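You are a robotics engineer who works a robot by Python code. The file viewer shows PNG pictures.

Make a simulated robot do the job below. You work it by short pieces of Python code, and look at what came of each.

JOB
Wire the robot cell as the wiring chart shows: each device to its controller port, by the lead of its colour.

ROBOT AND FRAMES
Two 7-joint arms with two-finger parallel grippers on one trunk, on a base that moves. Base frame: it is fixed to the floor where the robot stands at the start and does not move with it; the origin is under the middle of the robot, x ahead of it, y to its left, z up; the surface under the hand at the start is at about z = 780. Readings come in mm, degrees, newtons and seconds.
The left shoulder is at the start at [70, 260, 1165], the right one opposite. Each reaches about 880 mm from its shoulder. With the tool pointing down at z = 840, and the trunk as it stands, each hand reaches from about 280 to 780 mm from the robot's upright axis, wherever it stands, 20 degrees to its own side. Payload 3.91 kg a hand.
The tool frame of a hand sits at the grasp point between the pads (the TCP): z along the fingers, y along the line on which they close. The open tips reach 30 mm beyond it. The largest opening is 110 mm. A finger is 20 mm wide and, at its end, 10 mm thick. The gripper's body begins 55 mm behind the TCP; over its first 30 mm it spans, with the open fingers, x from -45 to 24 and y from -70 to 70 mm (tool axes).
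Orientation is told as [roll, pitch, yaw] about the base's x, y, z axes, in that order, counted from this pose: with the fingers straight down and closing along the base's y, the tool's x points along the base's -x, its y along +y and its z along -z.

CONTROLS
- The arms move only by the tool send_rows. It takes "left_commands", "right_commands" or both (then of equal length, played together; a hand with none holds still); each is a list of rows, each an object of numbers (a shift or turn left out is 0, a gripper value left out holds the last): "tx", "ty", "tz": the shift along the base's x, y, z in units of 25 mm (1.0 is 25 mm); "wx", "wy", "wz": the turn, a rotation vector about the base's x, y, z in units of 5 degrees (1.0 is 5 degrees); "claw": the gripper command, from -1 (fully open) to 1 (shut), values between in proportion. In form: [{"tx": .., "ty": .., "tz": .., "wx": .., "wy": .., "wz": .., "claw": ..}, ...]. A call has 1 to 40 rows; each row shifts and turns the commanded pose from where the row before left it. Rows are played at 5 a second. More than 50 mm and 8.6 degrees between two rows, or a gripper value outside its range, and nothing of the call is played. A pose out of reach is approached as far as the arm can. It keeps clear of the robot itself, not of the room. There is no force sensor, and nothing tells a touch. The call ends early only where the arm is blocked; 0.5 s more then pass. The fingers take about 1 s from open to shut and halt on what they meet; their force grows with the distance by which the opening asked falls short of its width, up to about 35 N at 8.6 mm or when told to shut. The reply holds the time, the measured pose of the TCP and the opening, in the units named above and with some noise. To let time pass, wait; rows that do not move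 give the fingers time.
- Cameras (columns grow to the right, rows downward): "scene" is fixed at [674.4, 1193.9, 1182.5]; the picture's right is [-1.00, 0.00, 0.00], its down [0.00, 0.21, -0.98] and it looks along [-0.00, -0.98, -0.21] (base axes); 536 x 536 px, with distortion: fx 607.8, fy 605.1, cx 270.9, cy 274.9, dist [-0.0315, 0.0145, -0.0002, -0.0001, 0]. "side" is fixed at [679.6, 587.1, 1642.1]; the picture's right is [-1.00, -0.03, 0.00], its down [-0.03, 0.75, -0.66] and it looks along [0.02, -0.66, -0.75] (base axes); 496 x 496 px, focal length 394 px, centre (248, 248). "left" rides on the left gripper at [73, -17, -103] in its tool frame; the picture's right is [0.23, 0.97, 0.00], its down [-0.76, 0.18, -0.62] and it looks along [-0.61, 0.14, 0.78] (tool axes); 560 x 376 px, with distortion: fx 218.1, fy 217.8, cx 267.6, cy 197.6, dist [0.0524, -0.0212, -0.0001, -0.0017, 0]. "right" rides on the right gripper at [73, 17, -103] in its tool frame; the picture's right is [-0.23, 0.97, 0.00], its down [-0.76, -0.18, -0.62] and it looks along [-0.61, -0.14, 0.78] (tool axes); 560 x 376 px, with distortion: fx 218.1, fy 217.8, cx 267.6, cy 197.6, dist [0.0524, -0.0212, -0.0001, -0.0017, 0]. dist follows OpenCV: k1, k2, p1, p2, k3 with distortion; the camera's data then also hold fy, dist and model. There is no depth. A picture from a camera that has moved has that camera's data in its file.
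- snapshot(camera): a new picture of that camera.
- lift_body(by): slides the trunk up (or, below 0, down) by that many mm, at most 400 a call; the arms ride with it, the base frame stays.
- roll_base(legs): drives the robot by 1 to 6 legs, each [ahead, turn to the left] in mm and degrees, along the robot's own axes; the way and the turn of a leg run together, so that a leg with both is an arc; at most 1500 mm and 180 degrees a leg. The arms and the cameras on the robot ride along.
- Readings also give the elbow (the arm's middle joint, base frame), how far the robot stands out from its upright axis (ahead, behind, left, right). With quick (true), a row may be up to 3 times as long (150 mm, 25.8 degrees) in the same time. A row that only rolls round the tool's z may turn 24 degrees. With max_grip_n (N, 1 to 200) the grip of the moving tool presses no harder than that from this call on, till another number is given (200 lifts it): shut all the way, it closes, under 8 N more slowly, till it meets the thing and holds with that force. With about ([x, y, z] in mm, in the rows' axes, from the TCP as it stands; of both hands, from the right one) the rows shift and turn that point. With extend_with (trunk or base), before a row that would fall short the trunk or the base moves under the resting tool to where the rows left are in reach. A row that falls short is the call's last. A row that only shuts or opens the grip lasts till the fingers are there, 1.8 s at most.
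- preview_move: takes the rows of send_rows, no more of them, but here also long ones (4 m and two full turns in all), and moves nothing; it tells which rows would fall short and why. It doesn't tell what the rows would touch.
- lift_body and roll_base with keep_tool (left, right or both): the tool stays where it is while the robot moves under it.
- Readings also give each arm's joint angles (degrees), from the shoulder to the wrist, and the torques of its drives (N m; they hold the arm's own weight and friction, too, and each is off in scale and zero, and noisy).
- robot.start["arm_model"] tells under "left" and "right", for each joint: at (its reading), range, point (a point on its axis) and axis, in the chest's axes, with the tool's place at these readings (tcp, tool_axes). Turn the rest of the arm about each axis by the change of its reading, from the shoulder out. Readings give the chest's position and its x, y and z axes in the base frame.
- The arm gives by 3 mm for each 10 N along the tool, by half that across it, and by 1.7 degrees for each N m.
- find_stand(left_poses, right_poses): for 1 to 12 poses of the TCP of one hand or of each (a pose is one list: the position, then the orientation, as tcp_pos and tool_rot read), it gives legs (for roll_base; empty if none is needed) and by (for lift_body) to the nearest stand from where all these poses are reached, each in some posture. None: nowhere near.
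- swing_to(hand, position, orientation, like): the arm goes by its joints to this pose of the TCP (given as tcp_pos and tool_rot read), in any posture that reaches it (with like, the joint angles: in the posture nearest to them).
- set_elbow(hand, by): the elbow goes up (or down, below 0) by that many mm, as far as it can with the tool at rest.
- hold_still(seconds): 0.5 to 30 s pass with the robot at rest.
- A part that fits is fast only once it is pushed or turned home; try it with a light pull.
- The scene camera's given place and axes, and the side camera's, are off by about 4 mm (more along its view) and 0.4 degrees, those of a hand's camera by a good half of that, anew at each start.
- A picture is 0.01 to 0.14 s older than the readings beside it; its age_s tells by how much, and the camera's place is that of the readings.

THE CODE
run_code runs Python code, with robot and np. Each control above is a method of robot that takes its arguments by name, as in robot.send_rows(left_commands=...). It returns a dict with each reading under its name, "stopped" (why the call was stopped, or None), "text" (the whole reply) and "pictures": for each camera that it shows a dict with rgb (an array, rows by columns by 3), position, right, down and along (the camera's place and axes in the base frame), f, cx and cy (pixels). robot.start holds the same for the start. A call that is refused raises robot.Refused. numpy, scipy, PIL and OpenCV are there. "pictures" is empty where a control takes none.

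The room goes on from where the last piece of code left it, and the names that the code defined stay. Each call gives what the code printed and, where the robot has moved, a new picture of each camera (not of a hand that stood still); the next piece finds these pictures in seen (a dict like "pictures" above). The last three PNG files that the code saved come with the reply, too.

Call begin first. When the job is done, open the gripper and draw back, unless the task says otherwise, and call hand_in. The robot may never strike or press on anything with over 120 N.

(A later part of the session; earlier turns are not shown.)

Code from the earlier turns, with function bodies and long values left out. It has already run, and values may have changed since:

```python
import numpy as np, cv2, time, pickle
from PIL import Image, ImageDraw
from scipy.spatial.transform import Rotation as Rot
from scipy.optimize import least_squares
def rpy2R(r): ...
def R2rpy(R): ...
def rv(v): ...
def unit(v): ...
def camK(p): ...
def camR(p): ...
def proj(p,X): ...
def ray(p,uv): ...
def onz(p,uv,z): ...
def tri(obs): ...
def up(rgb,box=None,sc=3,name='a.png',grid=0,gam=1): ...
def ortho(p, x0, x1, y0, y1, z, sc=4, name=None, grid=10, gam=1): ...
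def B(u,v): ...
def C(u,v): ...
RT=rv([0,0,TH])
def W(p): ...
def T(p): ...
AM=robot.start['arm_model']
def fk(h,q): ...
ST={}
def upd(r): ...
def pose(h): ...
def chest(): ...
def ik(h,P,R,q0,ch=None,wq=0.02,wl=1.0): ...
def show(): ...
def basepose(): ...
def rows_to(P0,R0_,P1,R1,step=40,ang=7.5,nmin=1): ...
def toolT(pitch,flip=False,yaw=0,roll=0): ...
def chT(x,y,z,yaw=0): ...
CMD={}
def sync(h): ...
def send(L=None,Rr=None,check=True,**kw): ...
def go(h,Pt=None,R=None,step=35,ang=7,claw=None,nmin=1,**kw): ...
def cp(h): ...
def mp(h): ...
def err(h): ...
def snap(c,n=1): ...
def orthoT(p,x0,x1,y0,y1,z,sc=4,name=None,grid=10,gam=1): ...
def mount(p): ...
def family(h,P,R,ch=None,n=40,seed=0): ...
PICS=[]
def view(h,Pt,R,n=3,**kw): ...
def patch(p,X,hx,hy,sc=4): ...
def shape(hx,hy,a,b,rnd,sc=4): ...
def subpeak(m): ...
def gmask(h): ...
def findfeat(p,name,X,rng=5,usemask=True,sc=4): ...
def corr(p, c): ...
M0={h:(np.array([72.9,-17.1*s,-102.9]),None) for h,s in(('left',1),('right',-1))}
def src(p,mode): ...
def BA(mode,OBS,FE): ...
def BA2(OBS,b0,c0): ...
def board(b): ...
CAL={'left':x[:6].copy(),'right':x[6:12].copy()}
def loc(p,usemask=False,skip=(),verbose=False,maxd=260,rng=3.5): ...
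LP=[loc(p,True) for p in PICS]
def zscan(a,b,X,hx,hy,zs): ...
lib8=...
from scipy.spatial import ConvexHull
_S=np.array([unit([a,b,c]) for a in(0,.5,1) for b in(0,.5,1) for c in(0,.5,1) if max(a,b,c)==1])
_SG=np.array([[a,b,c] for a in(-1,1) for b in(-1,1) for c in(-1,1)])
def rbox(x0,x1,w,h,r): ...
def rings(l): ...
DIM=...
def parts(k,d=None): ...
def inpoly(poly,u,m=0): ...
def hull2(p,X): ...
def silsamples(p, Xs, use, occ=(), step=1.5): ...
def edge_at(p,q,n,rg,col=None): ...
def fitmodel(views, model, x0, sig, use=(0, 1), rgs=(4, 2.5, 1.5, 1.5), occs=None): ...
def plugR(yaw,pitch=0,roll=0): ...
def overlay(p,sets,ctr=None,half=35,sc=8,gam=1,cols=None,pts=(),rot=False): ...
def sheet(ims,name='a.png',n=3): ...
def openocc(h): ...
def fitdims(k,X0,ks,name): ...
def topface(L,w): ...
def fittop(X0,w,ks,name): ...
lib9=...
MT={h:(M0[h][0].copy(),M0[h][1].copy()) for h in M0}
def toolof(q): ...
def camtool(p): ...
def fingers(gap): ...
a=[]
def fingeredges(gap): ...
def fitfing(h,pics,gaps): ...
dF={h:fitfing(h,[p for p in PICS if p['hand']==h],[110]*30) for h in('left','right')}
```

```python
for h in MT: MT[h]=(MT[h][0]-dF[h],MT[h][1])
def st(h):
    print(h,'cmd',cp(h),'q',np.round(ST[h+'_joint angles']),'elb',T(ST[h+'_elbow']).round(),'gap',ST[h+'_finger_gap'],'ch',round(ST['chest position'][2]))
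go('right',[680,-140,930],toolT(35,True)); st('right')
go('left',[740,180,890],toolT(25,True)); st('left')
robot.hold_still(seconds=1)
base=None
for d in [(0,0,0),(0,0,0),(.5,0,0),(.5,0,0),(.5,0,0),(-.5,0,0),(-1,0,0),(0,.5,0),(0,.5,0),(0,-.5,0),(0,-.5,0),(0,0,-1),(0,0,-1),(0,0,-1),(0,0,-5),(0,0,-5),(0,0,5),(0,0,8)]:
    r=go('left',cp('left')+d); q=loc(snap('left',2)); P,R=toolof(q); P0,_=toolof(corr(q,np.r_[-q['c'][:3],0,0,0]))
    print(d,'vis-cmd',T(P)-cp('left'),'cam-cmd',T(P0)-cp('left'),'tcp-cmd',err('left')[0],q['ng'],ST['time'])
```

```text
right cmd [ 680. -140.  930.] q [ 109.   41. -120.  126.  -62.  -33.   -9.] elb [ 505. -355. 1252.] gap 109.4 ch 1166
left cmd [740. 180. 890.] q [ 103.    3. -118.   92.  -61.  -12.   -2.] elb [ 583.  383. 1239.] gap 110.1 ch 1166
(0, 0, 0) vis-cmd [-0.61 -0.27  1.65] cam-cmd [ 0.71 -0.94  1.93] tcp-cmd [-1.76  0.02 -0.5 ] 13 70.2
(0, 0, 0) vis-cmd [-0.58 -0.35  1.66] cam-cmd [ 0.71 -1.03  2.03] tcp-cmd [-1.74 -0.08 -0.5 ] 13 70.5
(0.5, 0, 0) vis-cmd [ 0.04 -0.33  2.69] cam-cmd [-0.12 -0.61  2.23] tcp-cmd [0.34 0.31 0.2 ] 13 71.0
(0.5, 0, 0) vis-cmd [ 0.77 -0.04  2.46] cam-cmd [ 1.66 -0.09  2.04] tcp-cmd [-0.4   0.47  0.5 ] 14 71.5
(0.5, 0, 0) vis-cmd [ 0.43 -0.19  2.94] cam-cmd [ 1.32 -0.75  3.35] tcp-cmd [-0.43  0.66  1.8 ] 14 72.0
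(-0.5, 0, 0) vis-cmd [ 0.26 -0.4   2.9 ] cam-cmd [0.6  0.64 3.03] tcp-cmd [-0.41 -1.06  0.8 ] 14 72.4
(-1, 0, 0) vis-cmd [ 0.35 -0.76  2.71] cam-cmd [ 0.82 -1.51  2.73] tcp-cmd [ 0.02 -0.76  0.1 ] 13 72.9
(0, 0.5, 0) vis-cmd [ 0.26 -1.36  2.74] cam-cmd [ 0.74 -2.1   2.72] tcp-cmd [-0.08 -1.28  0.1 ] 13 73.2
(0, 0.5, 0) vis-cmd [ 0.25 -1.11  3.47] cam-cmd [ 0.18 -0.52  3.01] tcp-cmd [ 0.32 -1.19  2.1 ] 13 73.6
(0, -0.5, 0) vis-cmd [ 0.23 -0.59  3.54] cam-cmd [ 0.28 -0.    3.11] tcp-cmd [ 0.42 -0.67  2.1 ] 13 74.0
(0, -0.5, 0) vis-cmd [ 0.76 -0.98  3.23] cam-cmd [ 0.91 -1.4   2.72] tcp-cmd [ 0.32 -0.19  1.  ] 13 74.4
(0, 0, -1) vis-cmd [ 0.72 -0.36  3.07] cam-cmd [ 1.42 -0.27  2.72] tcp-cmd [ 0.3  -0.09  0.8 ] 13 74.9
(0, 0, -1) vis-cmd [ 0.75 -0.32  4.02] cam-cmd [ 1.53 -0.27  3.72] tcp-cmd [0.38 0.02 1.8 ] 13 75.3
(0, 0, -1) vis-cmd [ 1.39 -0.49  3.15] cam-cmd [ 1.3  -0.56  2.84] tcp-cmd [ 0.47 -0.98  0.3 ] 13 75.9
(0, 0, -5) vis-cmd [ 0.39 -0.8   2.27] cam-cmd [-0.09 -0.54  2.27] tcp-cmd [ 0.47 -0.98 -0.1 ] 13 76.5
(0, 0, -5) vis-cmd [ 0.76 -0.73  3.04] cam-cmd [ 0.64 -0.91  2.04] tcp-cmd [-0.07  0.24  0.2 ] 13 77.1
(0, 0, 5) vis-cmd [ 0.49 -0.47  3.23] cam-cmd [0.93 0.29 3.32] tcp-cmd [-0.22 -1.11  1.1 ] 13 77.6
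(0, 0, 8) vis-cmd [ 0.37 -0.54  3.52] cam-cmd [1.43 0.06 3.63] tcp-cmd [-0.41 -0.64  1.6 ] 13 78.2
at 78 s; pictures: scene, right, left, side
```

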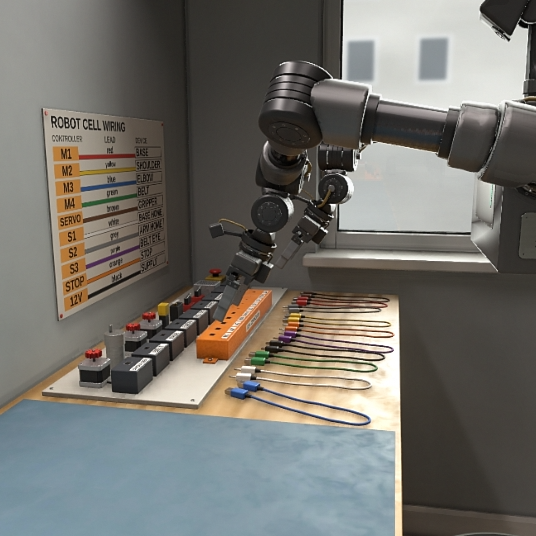

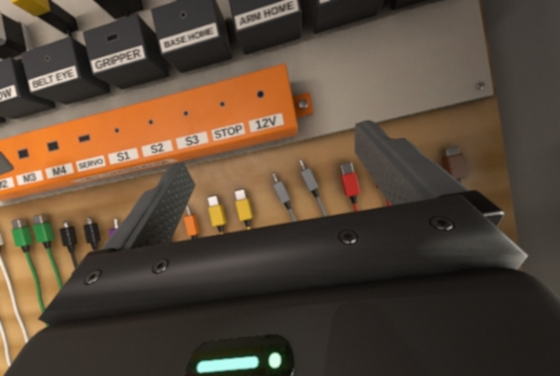

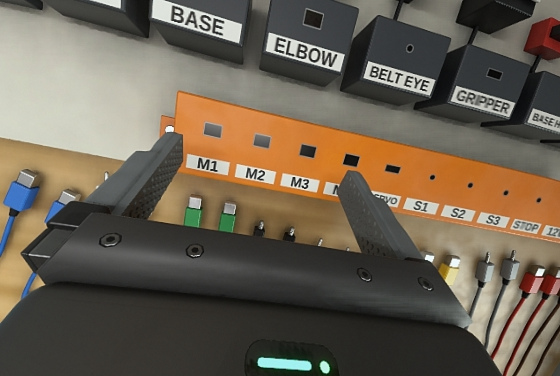

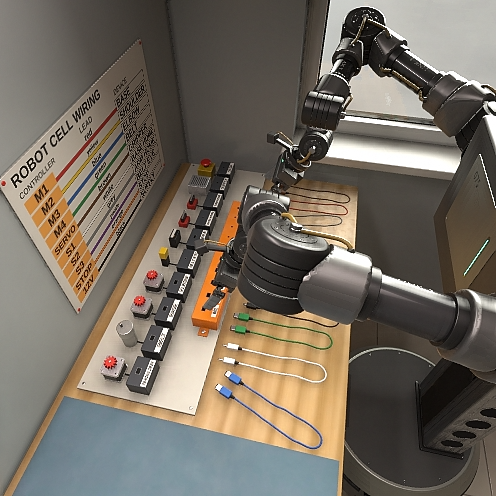

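```python
lib10 = r'''
AL=57.; ZT=779.0; BACK=14.5
def claw(g): return float(np.clip(1-g/55.,-1,1))
def grip(h,g,**kw):
    rows=[{'claw':claw(g)}]
    return send(rows,None,check=False,**kw) if h=='left' else send(None,rows,check=False,**kw)
def pickpose(F,yaw,hgt=0.,al=None):
    # F: middle of the plug body's front face (x,y), table frame; hgt: finger corner over the bench
    R=toolT(al or AL,True,yaw); ax=rv([0,0,yaw])@[1,0,0]
    apex=np.array([F[0],F[1],ZT+hgt])-BACK*ax
    return apex-T(R@np.array([-10,0,30.])),R
def fingocc(q,gap):
    P,R=toolof(q); return [hull2(q,f@R.T+P) for f in fingers(gap)]
'''
open('lib10.py','w').write(lib10); exec(lib10)
go('left',[690,237,900],toolT(40,True),claw=claw(26)); st('left')
P,R=pickpose([688.9,237.2],-1.7,50); print(P)
go('left',P,R); st('left')
q=loc(snap('left',3),verbose=True)
orthoT(q,640,720,180,300,789.5,8,'a.png')
```

```text
left cmd [690. 237. 900.] q [ 106.    7. -123.  116.  -67.  -37.   18.] elb [ 578.  413. 1255.] gap 25.9 ch 1167
[654.7  238.21 853.73]
left cmd [654.7  238.21 853.73] q [ 101.  -16. -146.  122.  -83.  -57.   66.] elb [ 568.  271. 1208.] gap 25.9 ch 1164
loc [ 0.82 -0.42  0.28 -0.01  0.02  0.02] [('M1', 0.03), ('L_M1', 0.1), ('M2', 0.08), ('L_M2', 0.1), ('M3', 0.04), ('L_M3', 0.06), ('L_M4', 0.07)]
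at 81 s; pictures: scene, left, side, a.png
```

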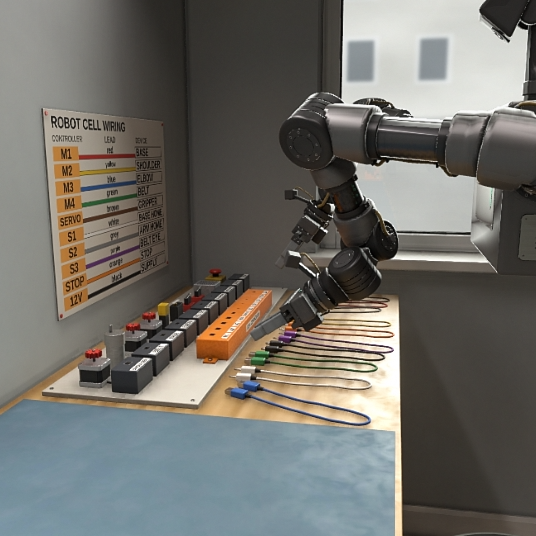

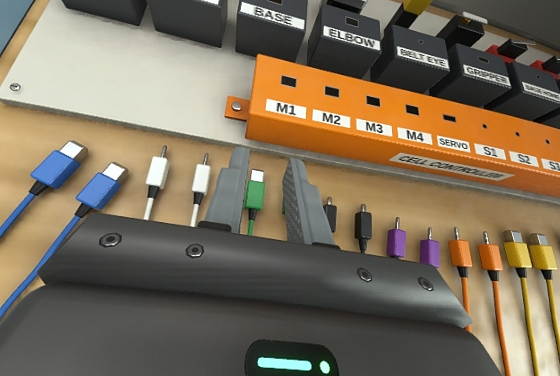

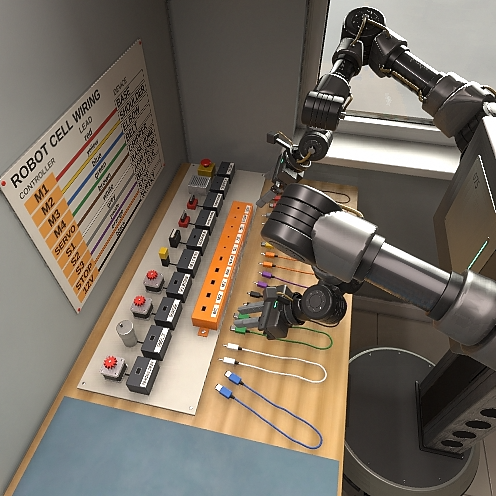

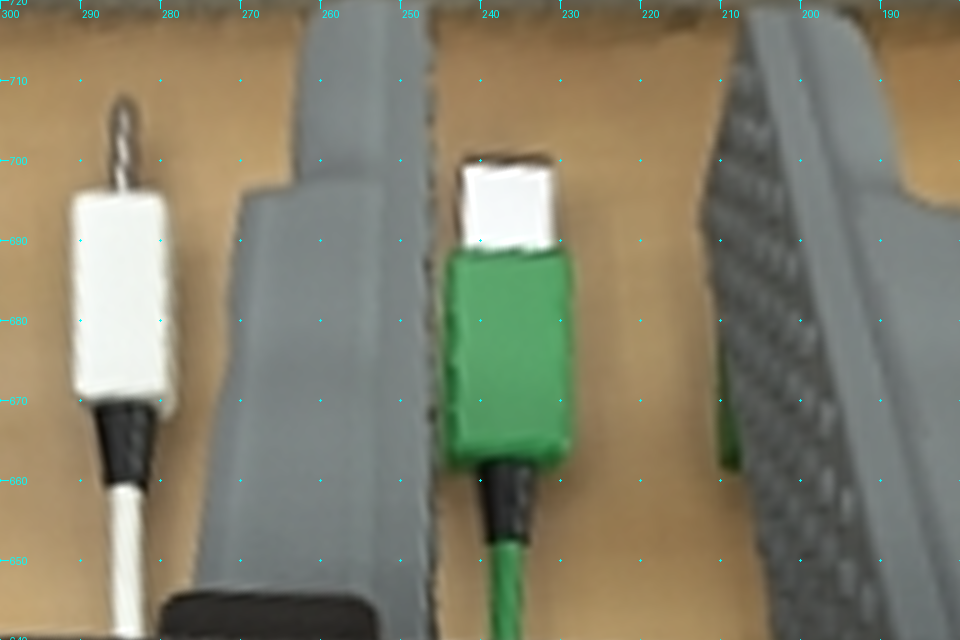

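```python
for q_,e in family('left',*CMD['left']): print('  ',q_.round(0),e.round(0))
for i in range(3):
    r=upd(robot.set_elbow(hand='left',by=-70)); print(r['stopped'],r['text'][:150].replace('\n',' | ')); st('left'); print(err('left'))
```

```text
[  72.   26. -118.  124.   26.  -93.  -92.] [ 539.  533. 1042.]
   [  66.   28. -107.  124.   11.  -93.  -88.] [ 522.  546. 1016.]
   [ 53.  29. -83. 124. -20. -93. -77.] [484. 551. 957.]
   [ 46.  27. -71. 124. -36. -93. -72.] [465. 540. 927.]
   [ 36.  21. -53. 123. -61. -95. -64.] [435. 506. 882.]
   [ 31.  15. -42. 122. -77. -96. -60.] [416. 473. 857.]
   [  8. -14. -35. 122.  77. -56. 120.] [283. 283. 808.]
None time: 81.6 | left_tcp_pos: [689.5, 110.5, 856.6] | left_tool_rot: [0.0, 56.0, 167.7] | left_finger_gap: 25.9 | left_joint angles: [101.0, -16.3, -146.2, 121.6
left cmd [654.7  238.21 853.73] q [ 101.  -16. -146.  122.  -83.  -57.   66.] elb [ 567.  271. 1208.] gap 25.9 ch 1164
(array([ 1.88, -0.47,  2.87]), array([0.03, 1.  , 0.2 ]))
None time: 82.1 | left_tcp_pos: [689.5, 110.5, 856.6] | left_tool_rot: [0.0, 56.0, 167.7] | left_finger_gap: 25.9 | left_joint angles: [101.0, -16.3, -146.2, 121.6
left cmd [654.7  238.21 853.73] q [ 101.  -16. -146.  122.  -83.  -57.   66.] elb [ 567.  271. 1208.] gap 25.9 ch 1164
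(array([ 1.88, -0.47,  2.87]), array([0.03, 1.  , 0.2 ]))
None time: 82.6 | left_tcp_pos: [689.5, 110.5, 856.6] | left_tool_rot: [0.0, 56.0, 167.7] | left_finger_gap: 25.9 | left_joint angles: [101.0, -16.3, -146.2, 121.6
left cmd [654.7  238.21 853.73] q [ 101.  -16. -146.  122.  -83.  -57.   66.] elb [ 567.  271. 1208.] gap 25.9 ch 1164
(array([ 1.88, -0.47,  2.87]), array([0.03, 1.  , 0.2 ]))
at 83 s; pictures: scene, side
```

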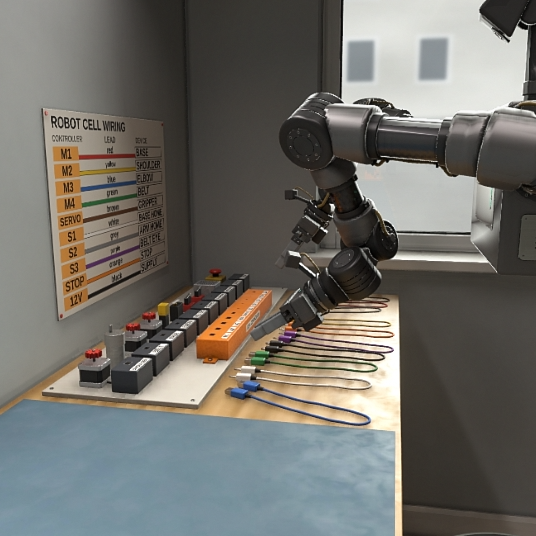

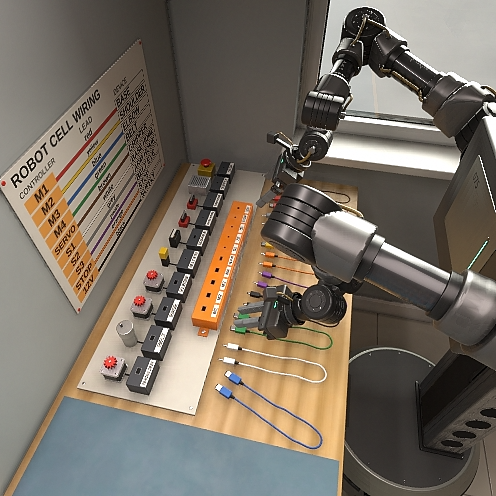

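```python
def best(h,P,R,ch,n=14,seed=1,j7=None):
    c,C=ch; Pc=C.T@(np.array(P)-c); Rc=C.T@R; rg=np.array(AM[h]['range']); mid=rg.mean(1); hw=(rg[:,1]-rg[:,0])/2
    rng=np.random.default_rng(seed); out=[]
    def f(q):
        p,r,_,_=fk(h,q)
        return np.r_[p-Pc,3*np.degrees(Rot.from_matrix(r@Rc.T).as_rotvec()),((q-mid)/hw)**3,(q[5]/100)**2]
    for i in range(n):
        q0=mid+hw*rng.uniform(-.8,.8,7); q0[:4]=[rng.uniform(10,90),rng.uniform(0,50),rng.uniform(-110,10),rng.uniform(50,110)]
        s=least_squares(f,q0,bounds=(rg[:,0]+1,rg[:,1]-1),max_nfev=80)
        if np.linalg.norm(s.fun[:6])<.7 and not any(np.abs(s.x-o[1]).max()<15 for o in out): out.append((round(s.cost,2),s.x,T(fk(h,s.x)[2][3]@C.T+c)))
    return sorted(out,key=lambda a:a[0])
t0=time.time()
for zc in(1280,1380):
  ch=chT(140,130,zc)
  for nm,P,R in [('pick390',[650,390,804],toolT(57,True)),('pick237',[650,237,804],toolT(57,True)),('pick50',[650,50,804],toolT(57,True)),('dev405',[848,405,870],toolT(33)),('dev165',[848,165,870],toolT(33)),('ctl225',[757,225,870],toolT(33))]:
    for c,q_,e in best('left',W(P),R,ch,8)[:3]: print(zc,nm,c,q_.round(0),e.round(0))
print(time.time()-t0)
```

```text
1280 pick390 0.17 [  25.   42.  -83.  104.   44.  -50. -133.] [ 342.  622. 1010.]
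1280 pick237 0.47 [  26.   19.  -87.   95.   65.  -57. -155.] [374. 483. 950.]
1280 pick237 0.53 [  41.   19. -110.   94.   71.  -67. -139.] [441. 487. 995.]
1280 pick237 0.62 [  71.    8. -134.   99.  -38.  -82.   -9.] [ 559.  418. 1135.]
1280 pick50 0.54 [  44.   -6. -113.   71.   51.  -78. -117.] [ 461.  321. 1004.]
1280 pick50 0.56 [  55.   -6. -115.   77.   -6.  -83.  -59.] [ 508.  323. 1055.]
1280 pick50 0.56 [  52.   -5. -116.   77.   19.  -83.  -83.] [ 496.  329. 1038.]
1280 dev405 0.06 [ 58.  30. -63.  67. -49. -40.  98.] [ 507.  553. 1109.]
1280 dev405 0.08 [ 43.  21. -29.  68. -47. -57.  70.] [ 474.  515. 1038.]
1280 dev405 0.12 [ 38.  16. -17.  69. -41. -63.  55.] [ 460.  488. 1012.]
1280 dev165 0.15 [ 60.   1. -65.  50. -45. -53. 101.] [ 545.  368. 1104.]
1280 dev165 0.31 [ 41.  -9. -32.  58.  10. -69.  24.] [ 472.  313. 1017.]
1280 ctl225 0.29 [ 57.  15. -70.  82. -65. -60. 130.] [ 527.  463. 1084.]
1280 ctl225 0.29 [ 37.   9. -39.  85. -53. -77.  91.] [458. 433. 996.]
1280 ctl225 0.33 [ 30.   6. -34.  88. -22. -82.  56.] [420. 413. 965.]
1380 pick390 0.1 [  22.   35.  -85.   82.   41.  -37. -123.] [ 338.  580. 1077.]
1380 pick390 0.13 [  33.   35. -104.   82.   46.  -43. -111.] [ 382.  582. 1101.]
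1380 pick237 0.19 [  26.   16.  -92.   74.   51.  -47. -129.] [ 371.  462. 1044.]
1380 pick237 0.24 [  37.   15. -114.   74.   50.  -58. -110.] [ 426.  463. 1077.]
1380 pick50 0.38 [  30.  -12. -103.   43.   42.  -54. -112.] [ 388.  280. 1064.]
1380 dev405 0.02 [ 50.  23. -62.  51. -31. -34.  80.] [ 493.  513. 1159.]
1380 dev405 0.03 [ 41.  18. -37.  52. -27. -44.  57.] [ 467.  492. 1120.]
1380 dev405 0.05 [ 36.  13. -21.  53. -20. -49.  37.] [ 450.  464. 1095.]
1380 dev165 0.19 [ 51.  -7. -59.  30. -17. -44.  70.] [ 510.  318. 1159.]
1380 dev165 0.24 [ 45. -11. -39.  33.   1. -48.  40.] [ 486.  302. 1135.]
1380 ctl225 0.1 [ 45.  14. -70.  71. -32. -58.  97.] [ 481.  456. 1123.]
1380 ctl225 0.12 [ 35.  12. -55.  73. -19. -63.  73.] [ 441.  442. 1084.]
1380 ctl225 0.21 [ 21.  -5. -28.  72.  23. -62.   6.] [ 369.  340. 1039.]
24.940842151641846
at 83 s; pictures: none, as the robot has not moved
```

```python
def lift(by,keep=None):
    r=upd(robot.lift_body(by=by,**({'keep_tool':keep} if keep else {})))
    for h in('left','right'):
        if not(keep==h or keep=='both'): sync(h)
    if r['stopped']: raise RuntimeError(r['text'])
def swing(h,Pt,R,like):
    q,e,pts=ik(h,W(Pt),R,like); q0=np.array(ST[h+'_joint angles']); c,C=chest()
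    path=np.array([T(np.vstack([fk(h,q0+(q-q0)*t)[2][3:],fk(h,q0+(q-q0)*t)[0]])@C.T+c) for t in np.linspace(0,1,15)])
    print('swing',q.round(),round(e,1),'box',path.min((0,1)).round(),path.max((0,1)).round())
    return q,path
def doswing(h,Pt,R,q):
    r=upd(robot.swing_to(hand=h,position=W(Pt).tolist(),orientation=R2rpy(R).tolist(),like=list(map(float,q))))
    CMD[h]=(W(Pt),R)
    if r['stopped']: sync(h); raise RuntimeError(r['text'])
    st(h)
lift(185); show()
P,R=pickpose([688.9,237.2],-1.7,170)
q_,path=swing('left',P,R,[40,35,-90,105,40,-50,-120]); print(path[:,-1].round())
```

```text
left T pos [ 656.38  237.19 1041.7 ] rpyT [  0.   56.  178.5] gap 25.9 q [ 101.4  -16.5 -146.3  121.8  -83.1  -57.2   65.6] elbT [ 564.77  268.08 1393.6 ]
right T pos [ 679.95 -139.87 1115.6 ] rpyT [ -0.3  35.  179.6] gap 109.4 q [ 109.9   40.7 -120.6  126.2  -62.1  -32.5   -8.9] elbT [ 505.83 -354.19 1434.3 ]
base [161.7, 102.0, -10.6] chest [163.1, 102.1, 1347.9] t 85.3
swing [  74.   19. -134.  115.   35.  -88.  -85.] 0.1 box [465. 157. 957.] [ 657.  496. 1393.]
[[ 657.  238. 1042.]
 [ 642.  229. 1014.]
 [ 627.  217.  993.]
 [ 615.  204.  977.]
 [ 605.  191.  966.]
 [ 599.  178.  960.]
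 [ 596.  167.  957.]
 [ 597.  160.  958.]
 [ 601.  157.  960.]
 [ 609.  158.  964.]
 [ 618.  164.  968.]
 [ 628.  175.  971.]
 [ 638.  192.  974.]
 [ 647.  213.  975.]
 [ 655.  238.  974.]]
at 85 s; pictures: scene, right, left, side
```

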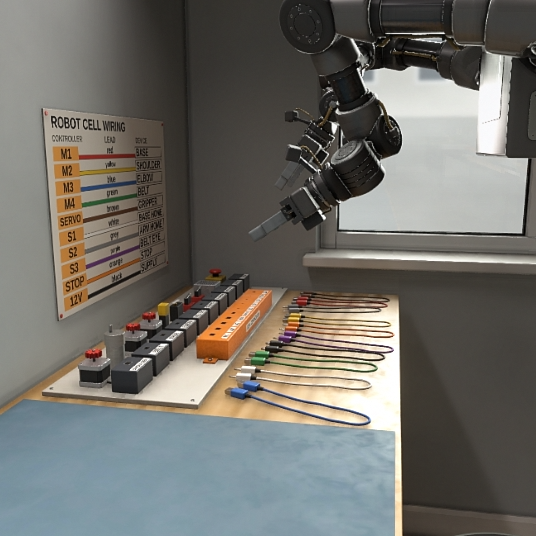

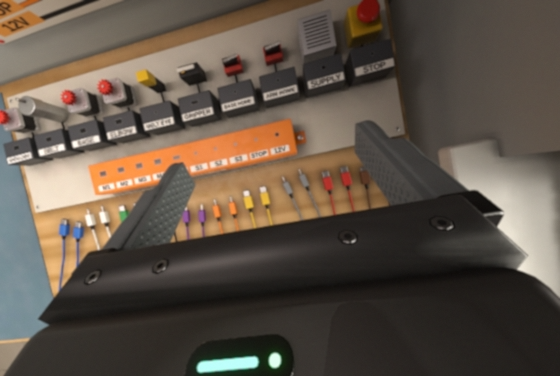

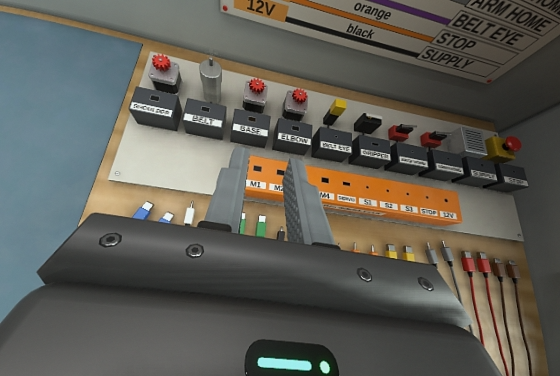

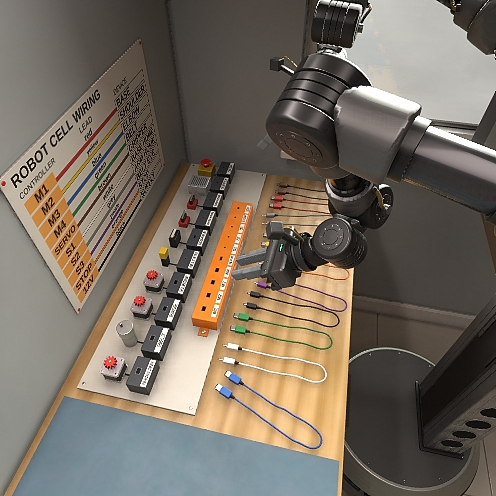

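```python
P,R=pickpose([688.9,300],-1.7,110)
q_,path=swing('left',P,R,[35,30,-85,100,45,-55,-130])
if path[:,-1,2].min()>880: doswing('left',P,R,q_)
P2,R2=pickpose([688.9,-20],0,110)
q2,path=swing('right',P2,R2,[35,25,-85,100,45,-55,-130]); print(path[:,0].round()[::2],path[:,-1].round()[::2])
```

```text
swing [  32.   31.  -90.  108.   61.  -61. -149.] 0.0 box [389.  36. 914.] [ 657.  561. 1393.]
left cmd [654.7  301.01 913.73] q [  32.   31.  -91.  107.   62.  -61. -149.] elb [ 387.  560. 1061.] gap 25.9 ch 1350
swing [  31.   27.  -90.  106.   69.  -62. -156.] 0.0 box [ 394. -352.  914.] [ 701.   93. 1440.]
[[ 505. -352. 1440.]
 [ 525. -340. 1385.]
 [ 533. -329. 1325.]
 [ 529. -317. 1263.]
 [ 513. -305. 1202.]
 [ 484. -293. 1144.]
 [ 444. -281. 1092.]
 [ 394. -270. 1049.]] [[ 681. -138. 1117.]
 [ 681.  -44. 1079.]
 [ 681.   31. 1062.]
 [ 686.   78. 1056.]
 [ 695.   93. 1046.]
 [ 701.   77. 1021.]
 [ 692.   35.  976.]
 [ 655.  -20.  914.]]
at 90 s; pictures: scene, left, side
```

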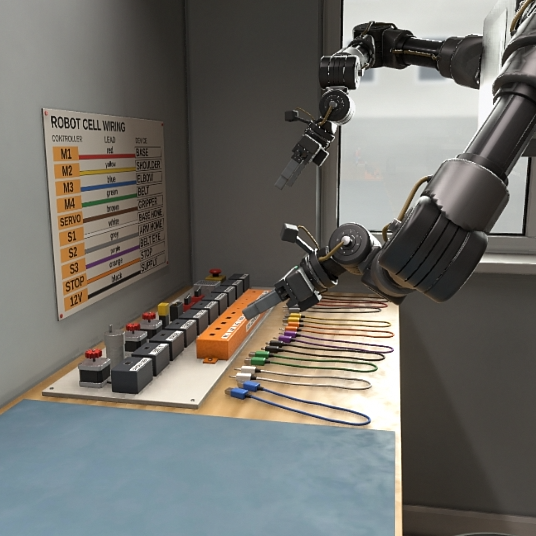

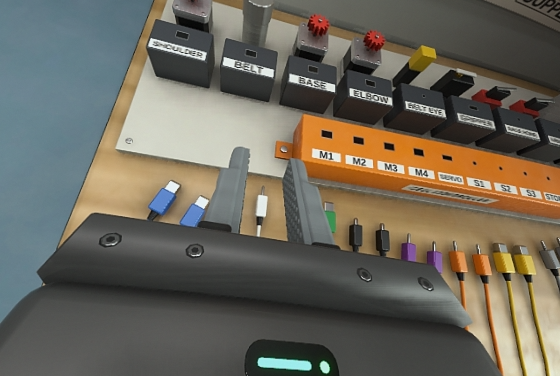

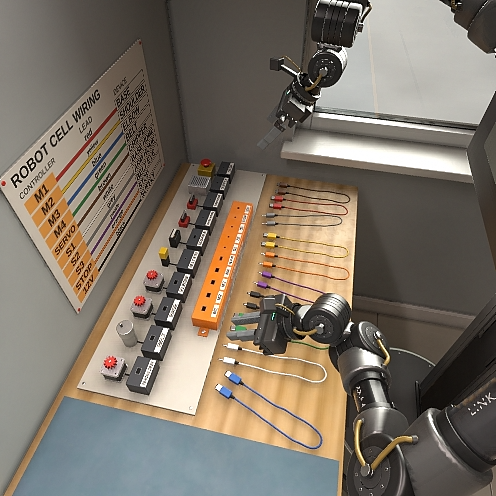

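```python
doswing('right',P2,R2,q2); grip('right',26)
lib11 = r'''
ZA={k:ZT+5.5 for k in'MUJB'}
def tablefit(q,k,F,yaw,gap,sig=(3,3,6),show=True,rgs=(4,2.5,1.5,1.5)):
    pr=parts(k)
    def model(x,iv): return [A@plugR(x[2]).T+W([x[0],x[1],ZA[k]]) for A in pr]
    occ=fingocc(q,gap)+[BODYOCC[q['hand']]]
    x,e,n=fitmodel([q],model,[F[0],F[1],yaw],sig,use=(0,2) if k!='B' else (0,),occs=[occ],rgs=rgs)
    return x,e,overlay(q,model(x,0),half=36,sc=7,gam=.8)
BODYOCC={'left':np.array([(40,255),(92,212),(430,262),(478,325),(500,376),(0,376)],float),'right':np.array([(40,318),(82,252),(495,192),(527,257),(560,376),(0,376)],float)}
def viserr(h,q,P,R):
    Pv,Rv=toolof(q); return np.array(P)-T(Pv),T(np.degrees(Rot.from_matrix(R@Rv.T).as_rotvec()))
'''
open('lib11.py','w').write(lib11); exec(lib11)
DIM['M'].update(L=26,w=16,h=11,r=1.2); DIM['J'].update(L=26,w=12,h=11)
P,R=pickpose([688.9,237.2],-1.7,60); go('left',P,R)
P,R=pickpose([688.9,237.2],-1.7,20); go('left',P,R); st('left')
q=loc(snap('left',3),verbose=True); print(viserr('left',q,P,R))
x,e,im=tablefit(q,'M',[688.9,237.2],-1.7,26); print(x,e); sheet([im])
```

```text
right cmd [654.69 -20.   913.73] q [  30.   26.  -89.  106.   69.  -62. -158.] elb [ 391. -269. 1042.] gap 109.4 ch 1350
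left cmd [654.7  238.21 823.73] q [  27.   19.  -91.   85.   54.  -52. -138.] elb [ 377.  483. 1024.] gap 25.9 ch 1350
loc [ 0.09  0.76 -0.63 -0.06  0.04 -0.01] [('M1', 0.03), ('L_M1', 0.06), ('M2', 0.01), ('L_M2', 0.07), ('M3', 0.04), ('L_M3', 0.02), ('M4', 0.02), ('L_M4', 0.06), ('L_SERVO', 0.05)]
(array([ 0.92,  1.26, -1.42]), array([-0.03,  0.17, -0.15]))
[689.26 236.09   0.09] 0.48262855238033053
at 97 s; pictures: scene, right, left, side, a.png
```

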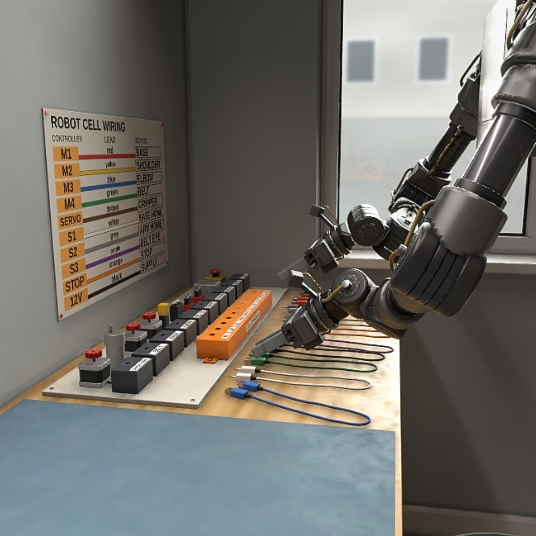

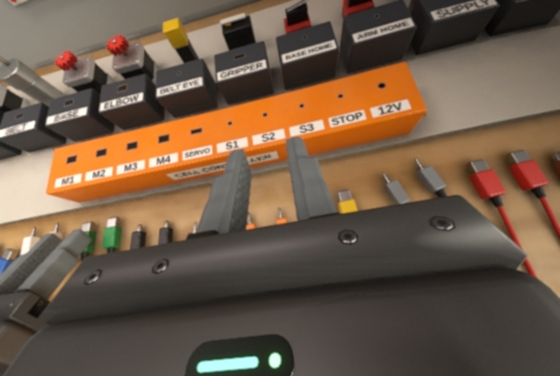

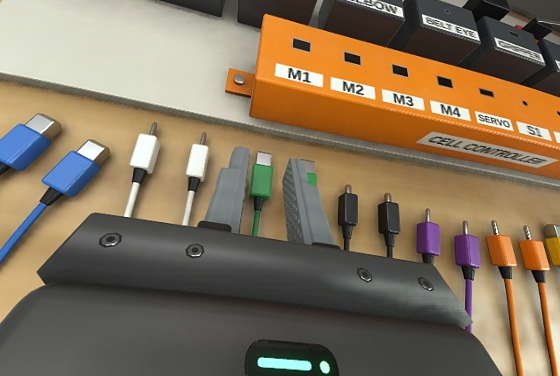

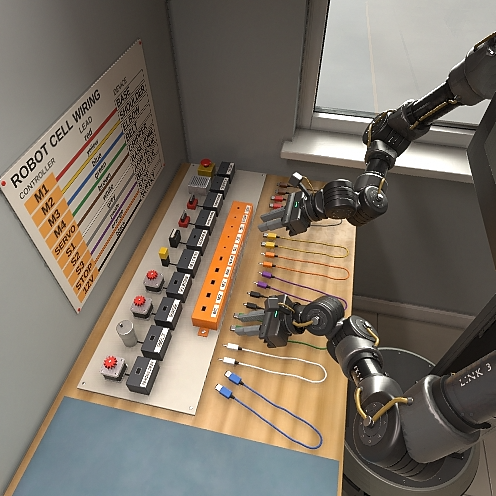

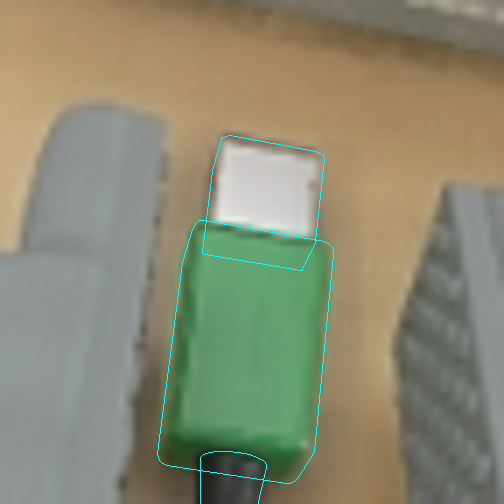

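```python
F=[689.2,236.4]; yw=-0.7
off=np.array([.9,1.2,0])
def apexz(q):
    P,R=toolof(q); return T(P+R@np.array([-10,0,30.]))
prev=None
for hg in(10,5,3,1.5,0,-1,-2,-3,-4):
    P,R=pickpose(F,yw,hg); go('left',P+off,R,step=5); q=loc(snap('left',2)); a=apexz(q)
    d=a[2]-ZT-hg
    print(hg,'apex',a,'lag',round(d,2),'tcp-cmd',*err('left'),q['ng'],np.array(ST['left_joint torques']))
    if hg<=3 and d>3.3: break
sc=snap('scene'); up(sc['rgb'],(220,270,420,400),6,'a.png')
```

```text
10 apex [675.04 237.33 791.14] lag 2.14 tcp-cmd [-0.33 -0.27  0.17] [-0.  -0.2 -0.1] 9 [11.94 -1.52  3.76  7.17  1.45  0.49  0.08]
5 apex [675.12 237.82 786.58] lag 2.58 tcp-cmd [0.72 1.16 0.27] [ 0.05 -0.2  -0.02] 9 [12.46 -0.98  3.67  6.03  1.34  0.46  0.05]
3 apex [675.45 237.34 784.29] lag 2.29 tcp-cmd [ 1.1  -0.3   0.37] [ 0.05 -0.2  -0.02] 9 [11.82 -1.59  3.27  7.39  1.31  0.45  0.01]
1.5 apex [675.24 238.06 783.23] lag 2.73 tcp-cmd [0.19 0.75 0.07] [ 0.05 -0.2  -0.02] 9 [12.17 -1.2   4.14  6.58  1.27  0.51  0.07]
0 apex [675.43 238.25 781.99] lag 2.99 tcp-cmd [0.76 0.45 1.57] [-0.  -0.3 -0.1] 9 [11.09 -1.68  3.52  6.02  0.88  0.31  0.08]
-1 apex [675.3  238.12 781.99] lag 3.99 tcp-cmd [0.6  0.22 2.47] [-0.01 -0.5   0.1 ] 9 [ 8.71 -1.27  1.37  6.9  -0.24 -0.27  0.09]
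at 101 s; pictures: scene, left, side, a.png
```

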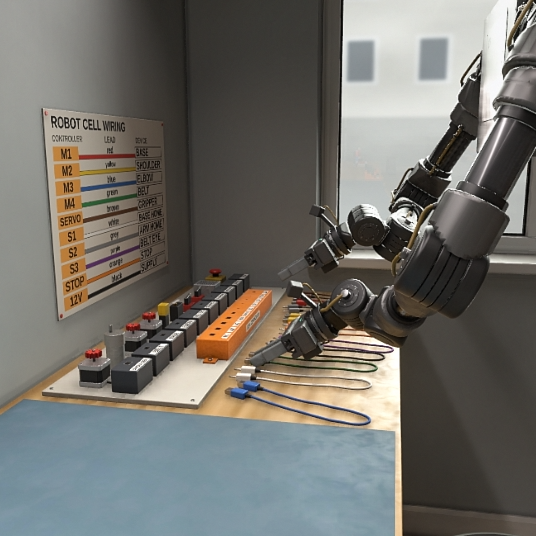

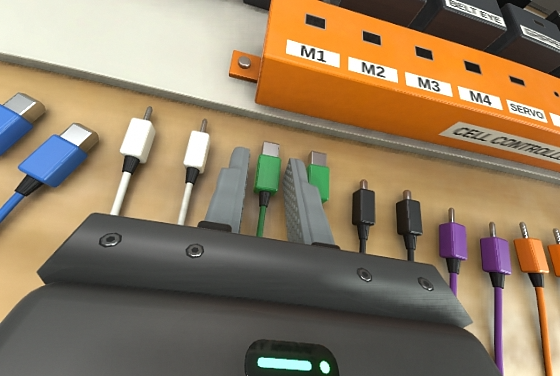

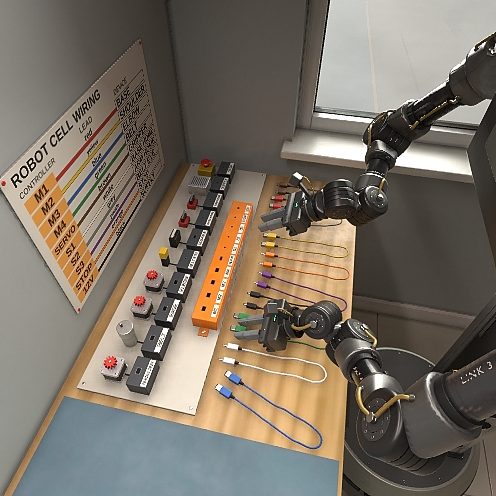

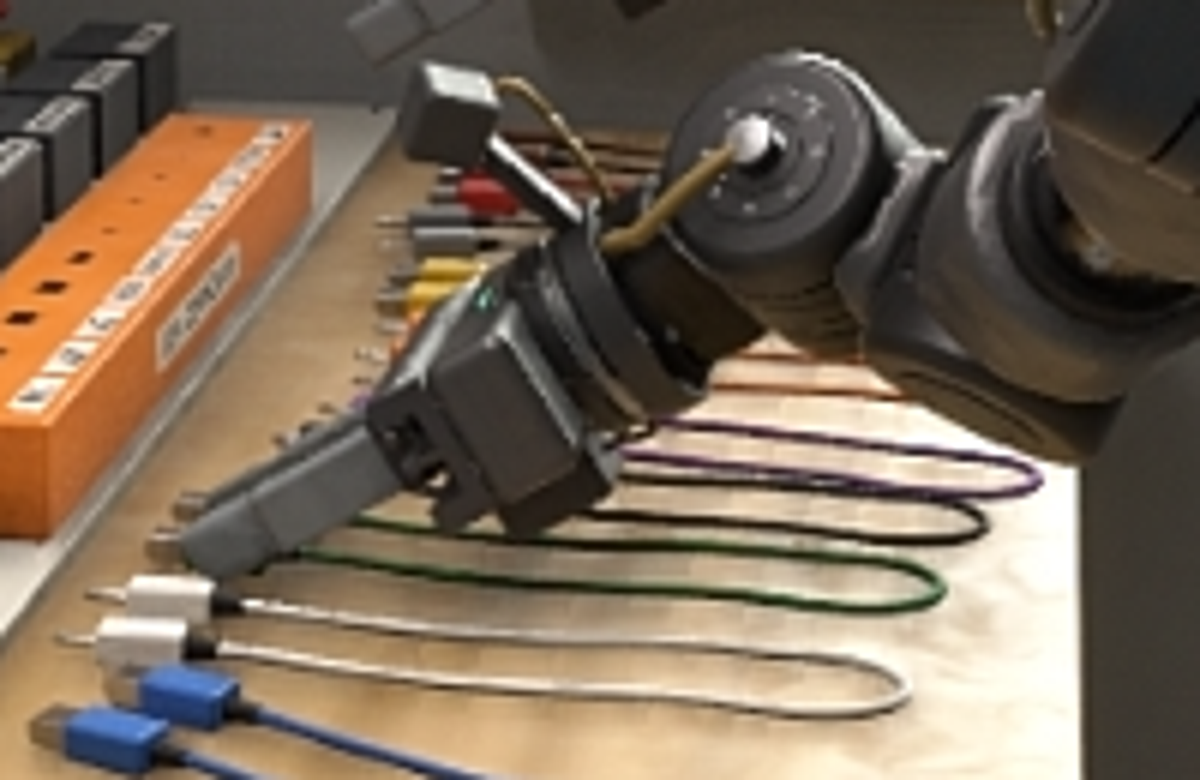

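```python
off=np.array([0.2,-.4,0])
P,R=pickpose(F,yw,3); go('left',P+off,R,step=5)
P,R=pickpose(F,yw,0.0); go('left',P+off,R,step=5); print(ST['left_joint torques'])
q0=loc(snap('left',3)); print(apexz(q0))
grip('left',0); upd(robot.hold_still(seconds=0.5)); print(ST['left_finger_gap'],ST['left_joint torques'])
q1=loc(snap('left',4)); print(apexz(q1))
go('left',cp('left')+[0,0,30],step=10); upd(robot.hold_still(seconds=0.5))
q2=loc(snap('left',4)); print(ST['left_finger_gap'])
sheet([np.array(up(q['rgb'],(225,125,315,235),5,None)) for q in(q0,q1,q2)])
G1=q1
```

```text
[11.4, -1.87, 3.61, 5.99, 0.95, 0.32, 0.07]
[673.66 235.41 782.08]
15.0 [10.74, -2.02, 2.82, 5.99, 0.63, 0.27, 0.0]
[673.42 235.79 782.12]
15.0
at 105 s; pictures: scene, left, side, a.png
```

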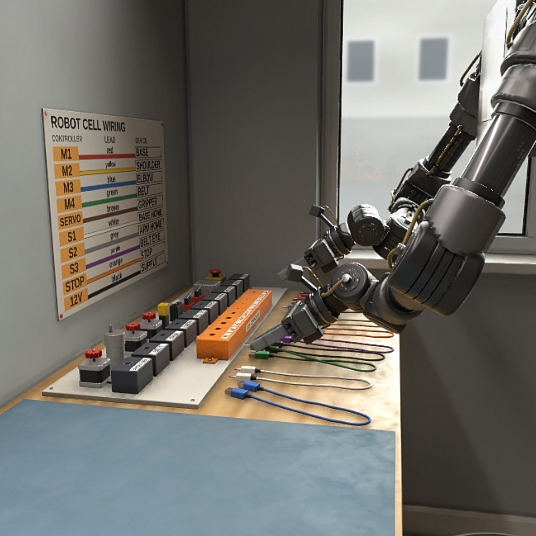

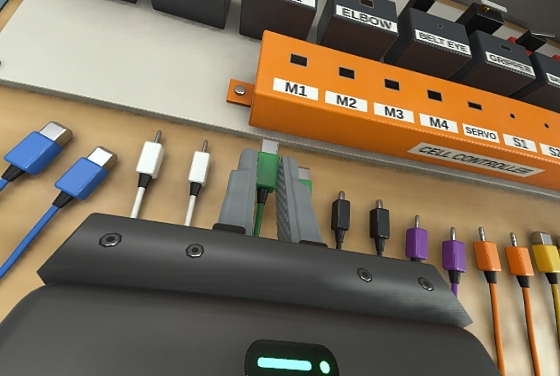

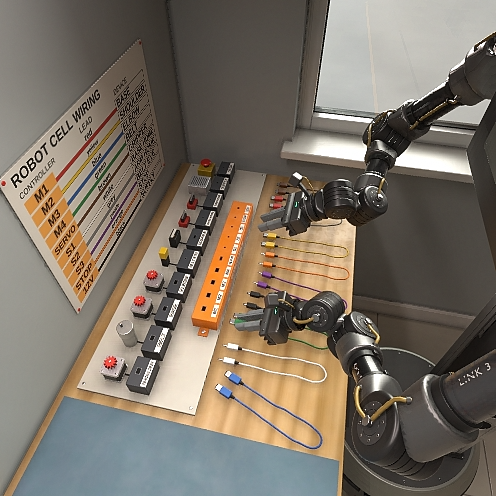

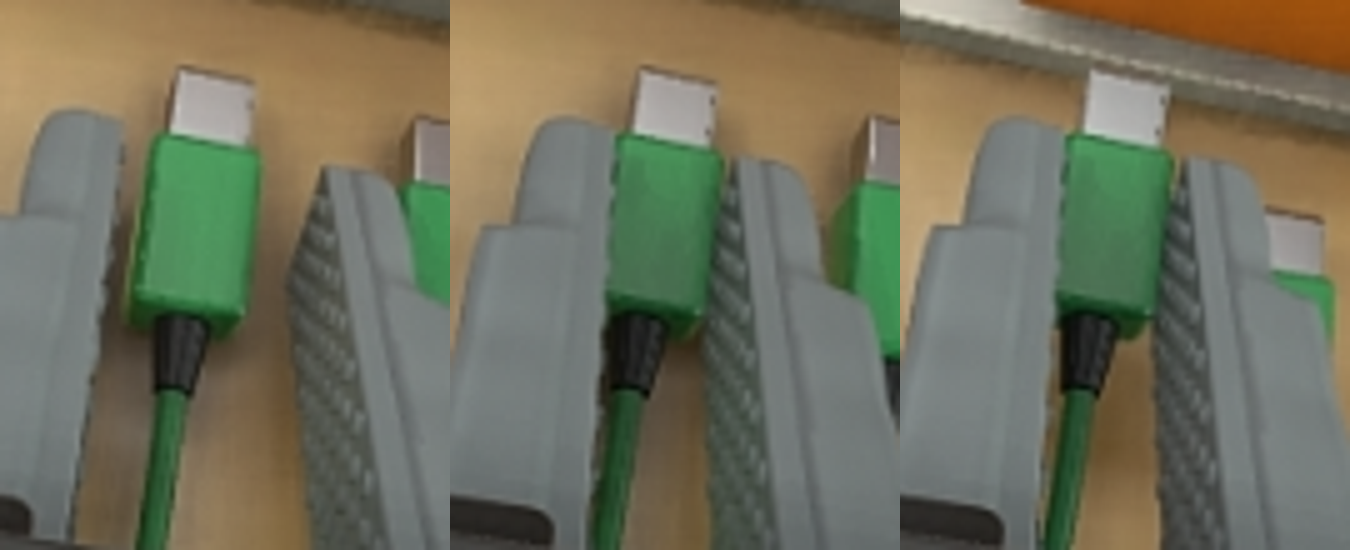

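```python
go('left',[655,250,890],step=20)
go('left',[655,395,900],step=20); st('left')
P,R=pickpose([688.8,200.5],-1,90); go('right',P,R); st('right')
q=loc(snap('right',3),verbose=True)
orthoT(q,630,720,120,300,789.5,6,'a.png')
sd_=snap('side'); up(sd_['rgb'],(180,260,380,460),5,'b.png')
```

```text
left cmd [655. 395. 900.] q [  31.   45.  -87.  108.   43.  -53. -130.] elb [ 356.  638. 1100.] gap 15.0 ch 1350
right cmd [654.59 201.1  893.73] q [  30.   -9.  -90.   71.   73.  -61. -159.] elb [ 391.  -41. 1028.] gap 25.9 ch 1349
loc [-1.63 -0.27  0.47 -0.03 -0.02  0.01] [('M1', 0.03), ('L_M1', 0.06), ('M2', 0.01), ('L_M2', 0.07), ('M3', 0.06), ('L_M3', 0.07), ('M4', 0.06), ('L_M4', 0.09), ('L_SERVO', 0.07)]
at 110 s; pictures: scene, right, left, side, a.png, b.png
```

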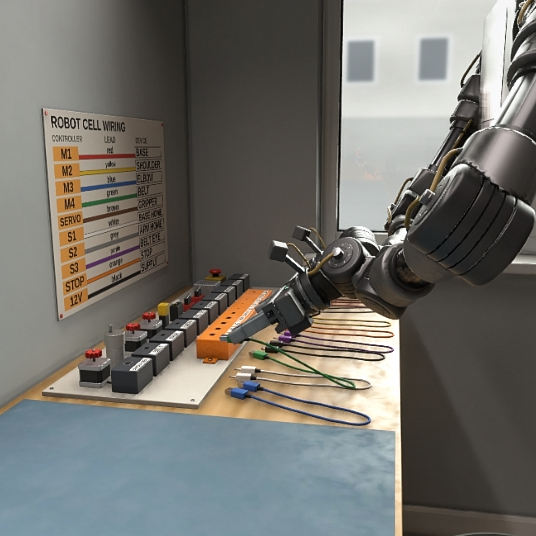

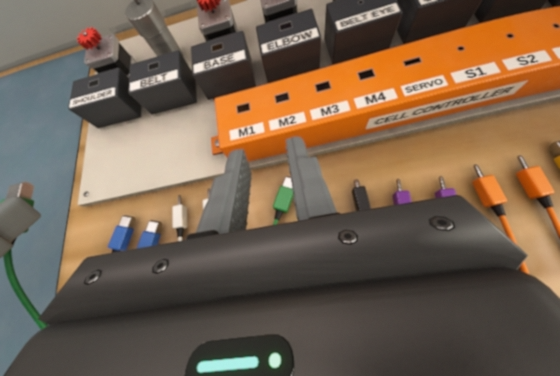

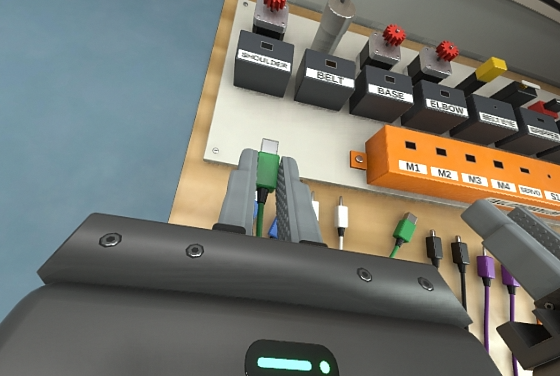

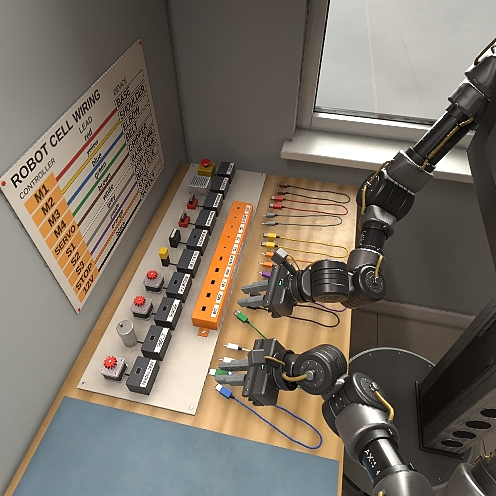

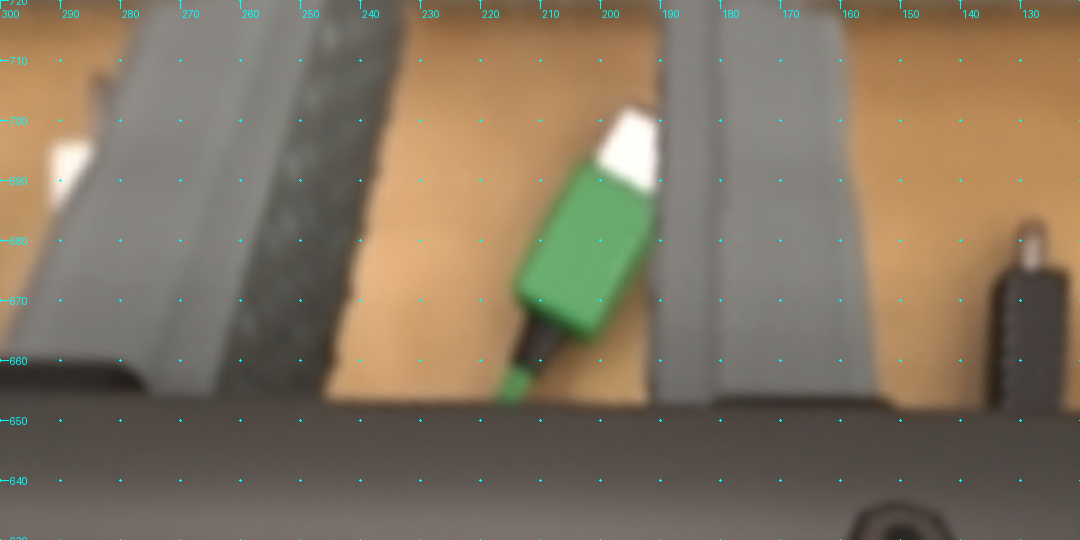

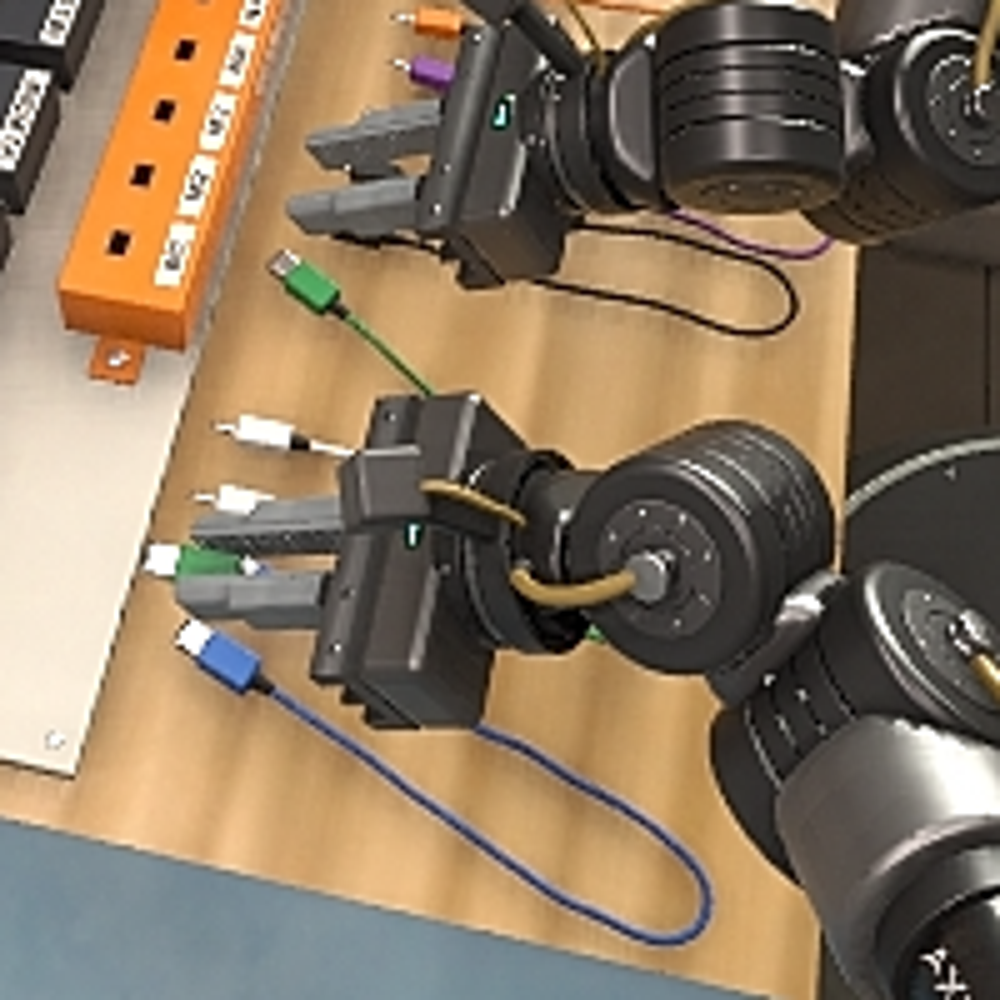

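```python
DIM['M'].update(w=15.2,tw=11.5)
x,e,im=tablefit(q,'M',[690,196.5],-25,26); print(x,e)
r=upd(robot.set_elbow(hand='right',by=40)); st('right')
F=x[:2]; yw=x[2]; ax=rv([0,0,yw])@[1,0,0]; mid=F-13*ax[:2]
yg=-14; Fg=mid+13*(rv([0,0,yg])@[1,0,0])[:2]
P,R=pickpose(Fg,yg,50); go('right',P,R,claw=claw(30)); st('right')
P,R=pickpose(Fg,yg,22); go('right',P,R); st('right')
q=loc(snap('right',3),verbose=True); print(viserr('right',q,P,R))
x,e,im2=tablefit(q,'M',F,yw,30); print(x,e); sheet([im,im2])
```

```text
[691.43 197.47 -26.31] 0.5019926401598586
right cmd [654.59 201.1  893.73] q [  42.   -6. -109.   72.   67.  -77. -136.] elb [ 451.  -56. 1066.] gap 25.9 ch 1350
right cmd [659.2  208.36 853.73] q [  46.  -11. -112.   62.   25.  -87.  -85.] elb [ 466.  -25. 1088.] gap 30.0 ch 1350
right cmd [659.2  208.36 825.73] q [  42.  -13. -112.   54.   24.  -82.  -83.] elb [ 446.  -18. 1076.] gap 30.0 ch 1350
loc [-1.41  0.71 -0.21 -0.04  0.03 -0.08] [('M1', 0.07), ('L_M1', 0.07), ('M2', 0.02), ('L_M2', 0.07), ('L_M3', 0.12)]
(array([ 0.78,  0.94, -1.07]), array([0.05, 0.2 , 0.03]))
[691.23 196.59 -28.41] 0.5824629084078394
at 113 s; pictures: scene, right, side, a.png
```

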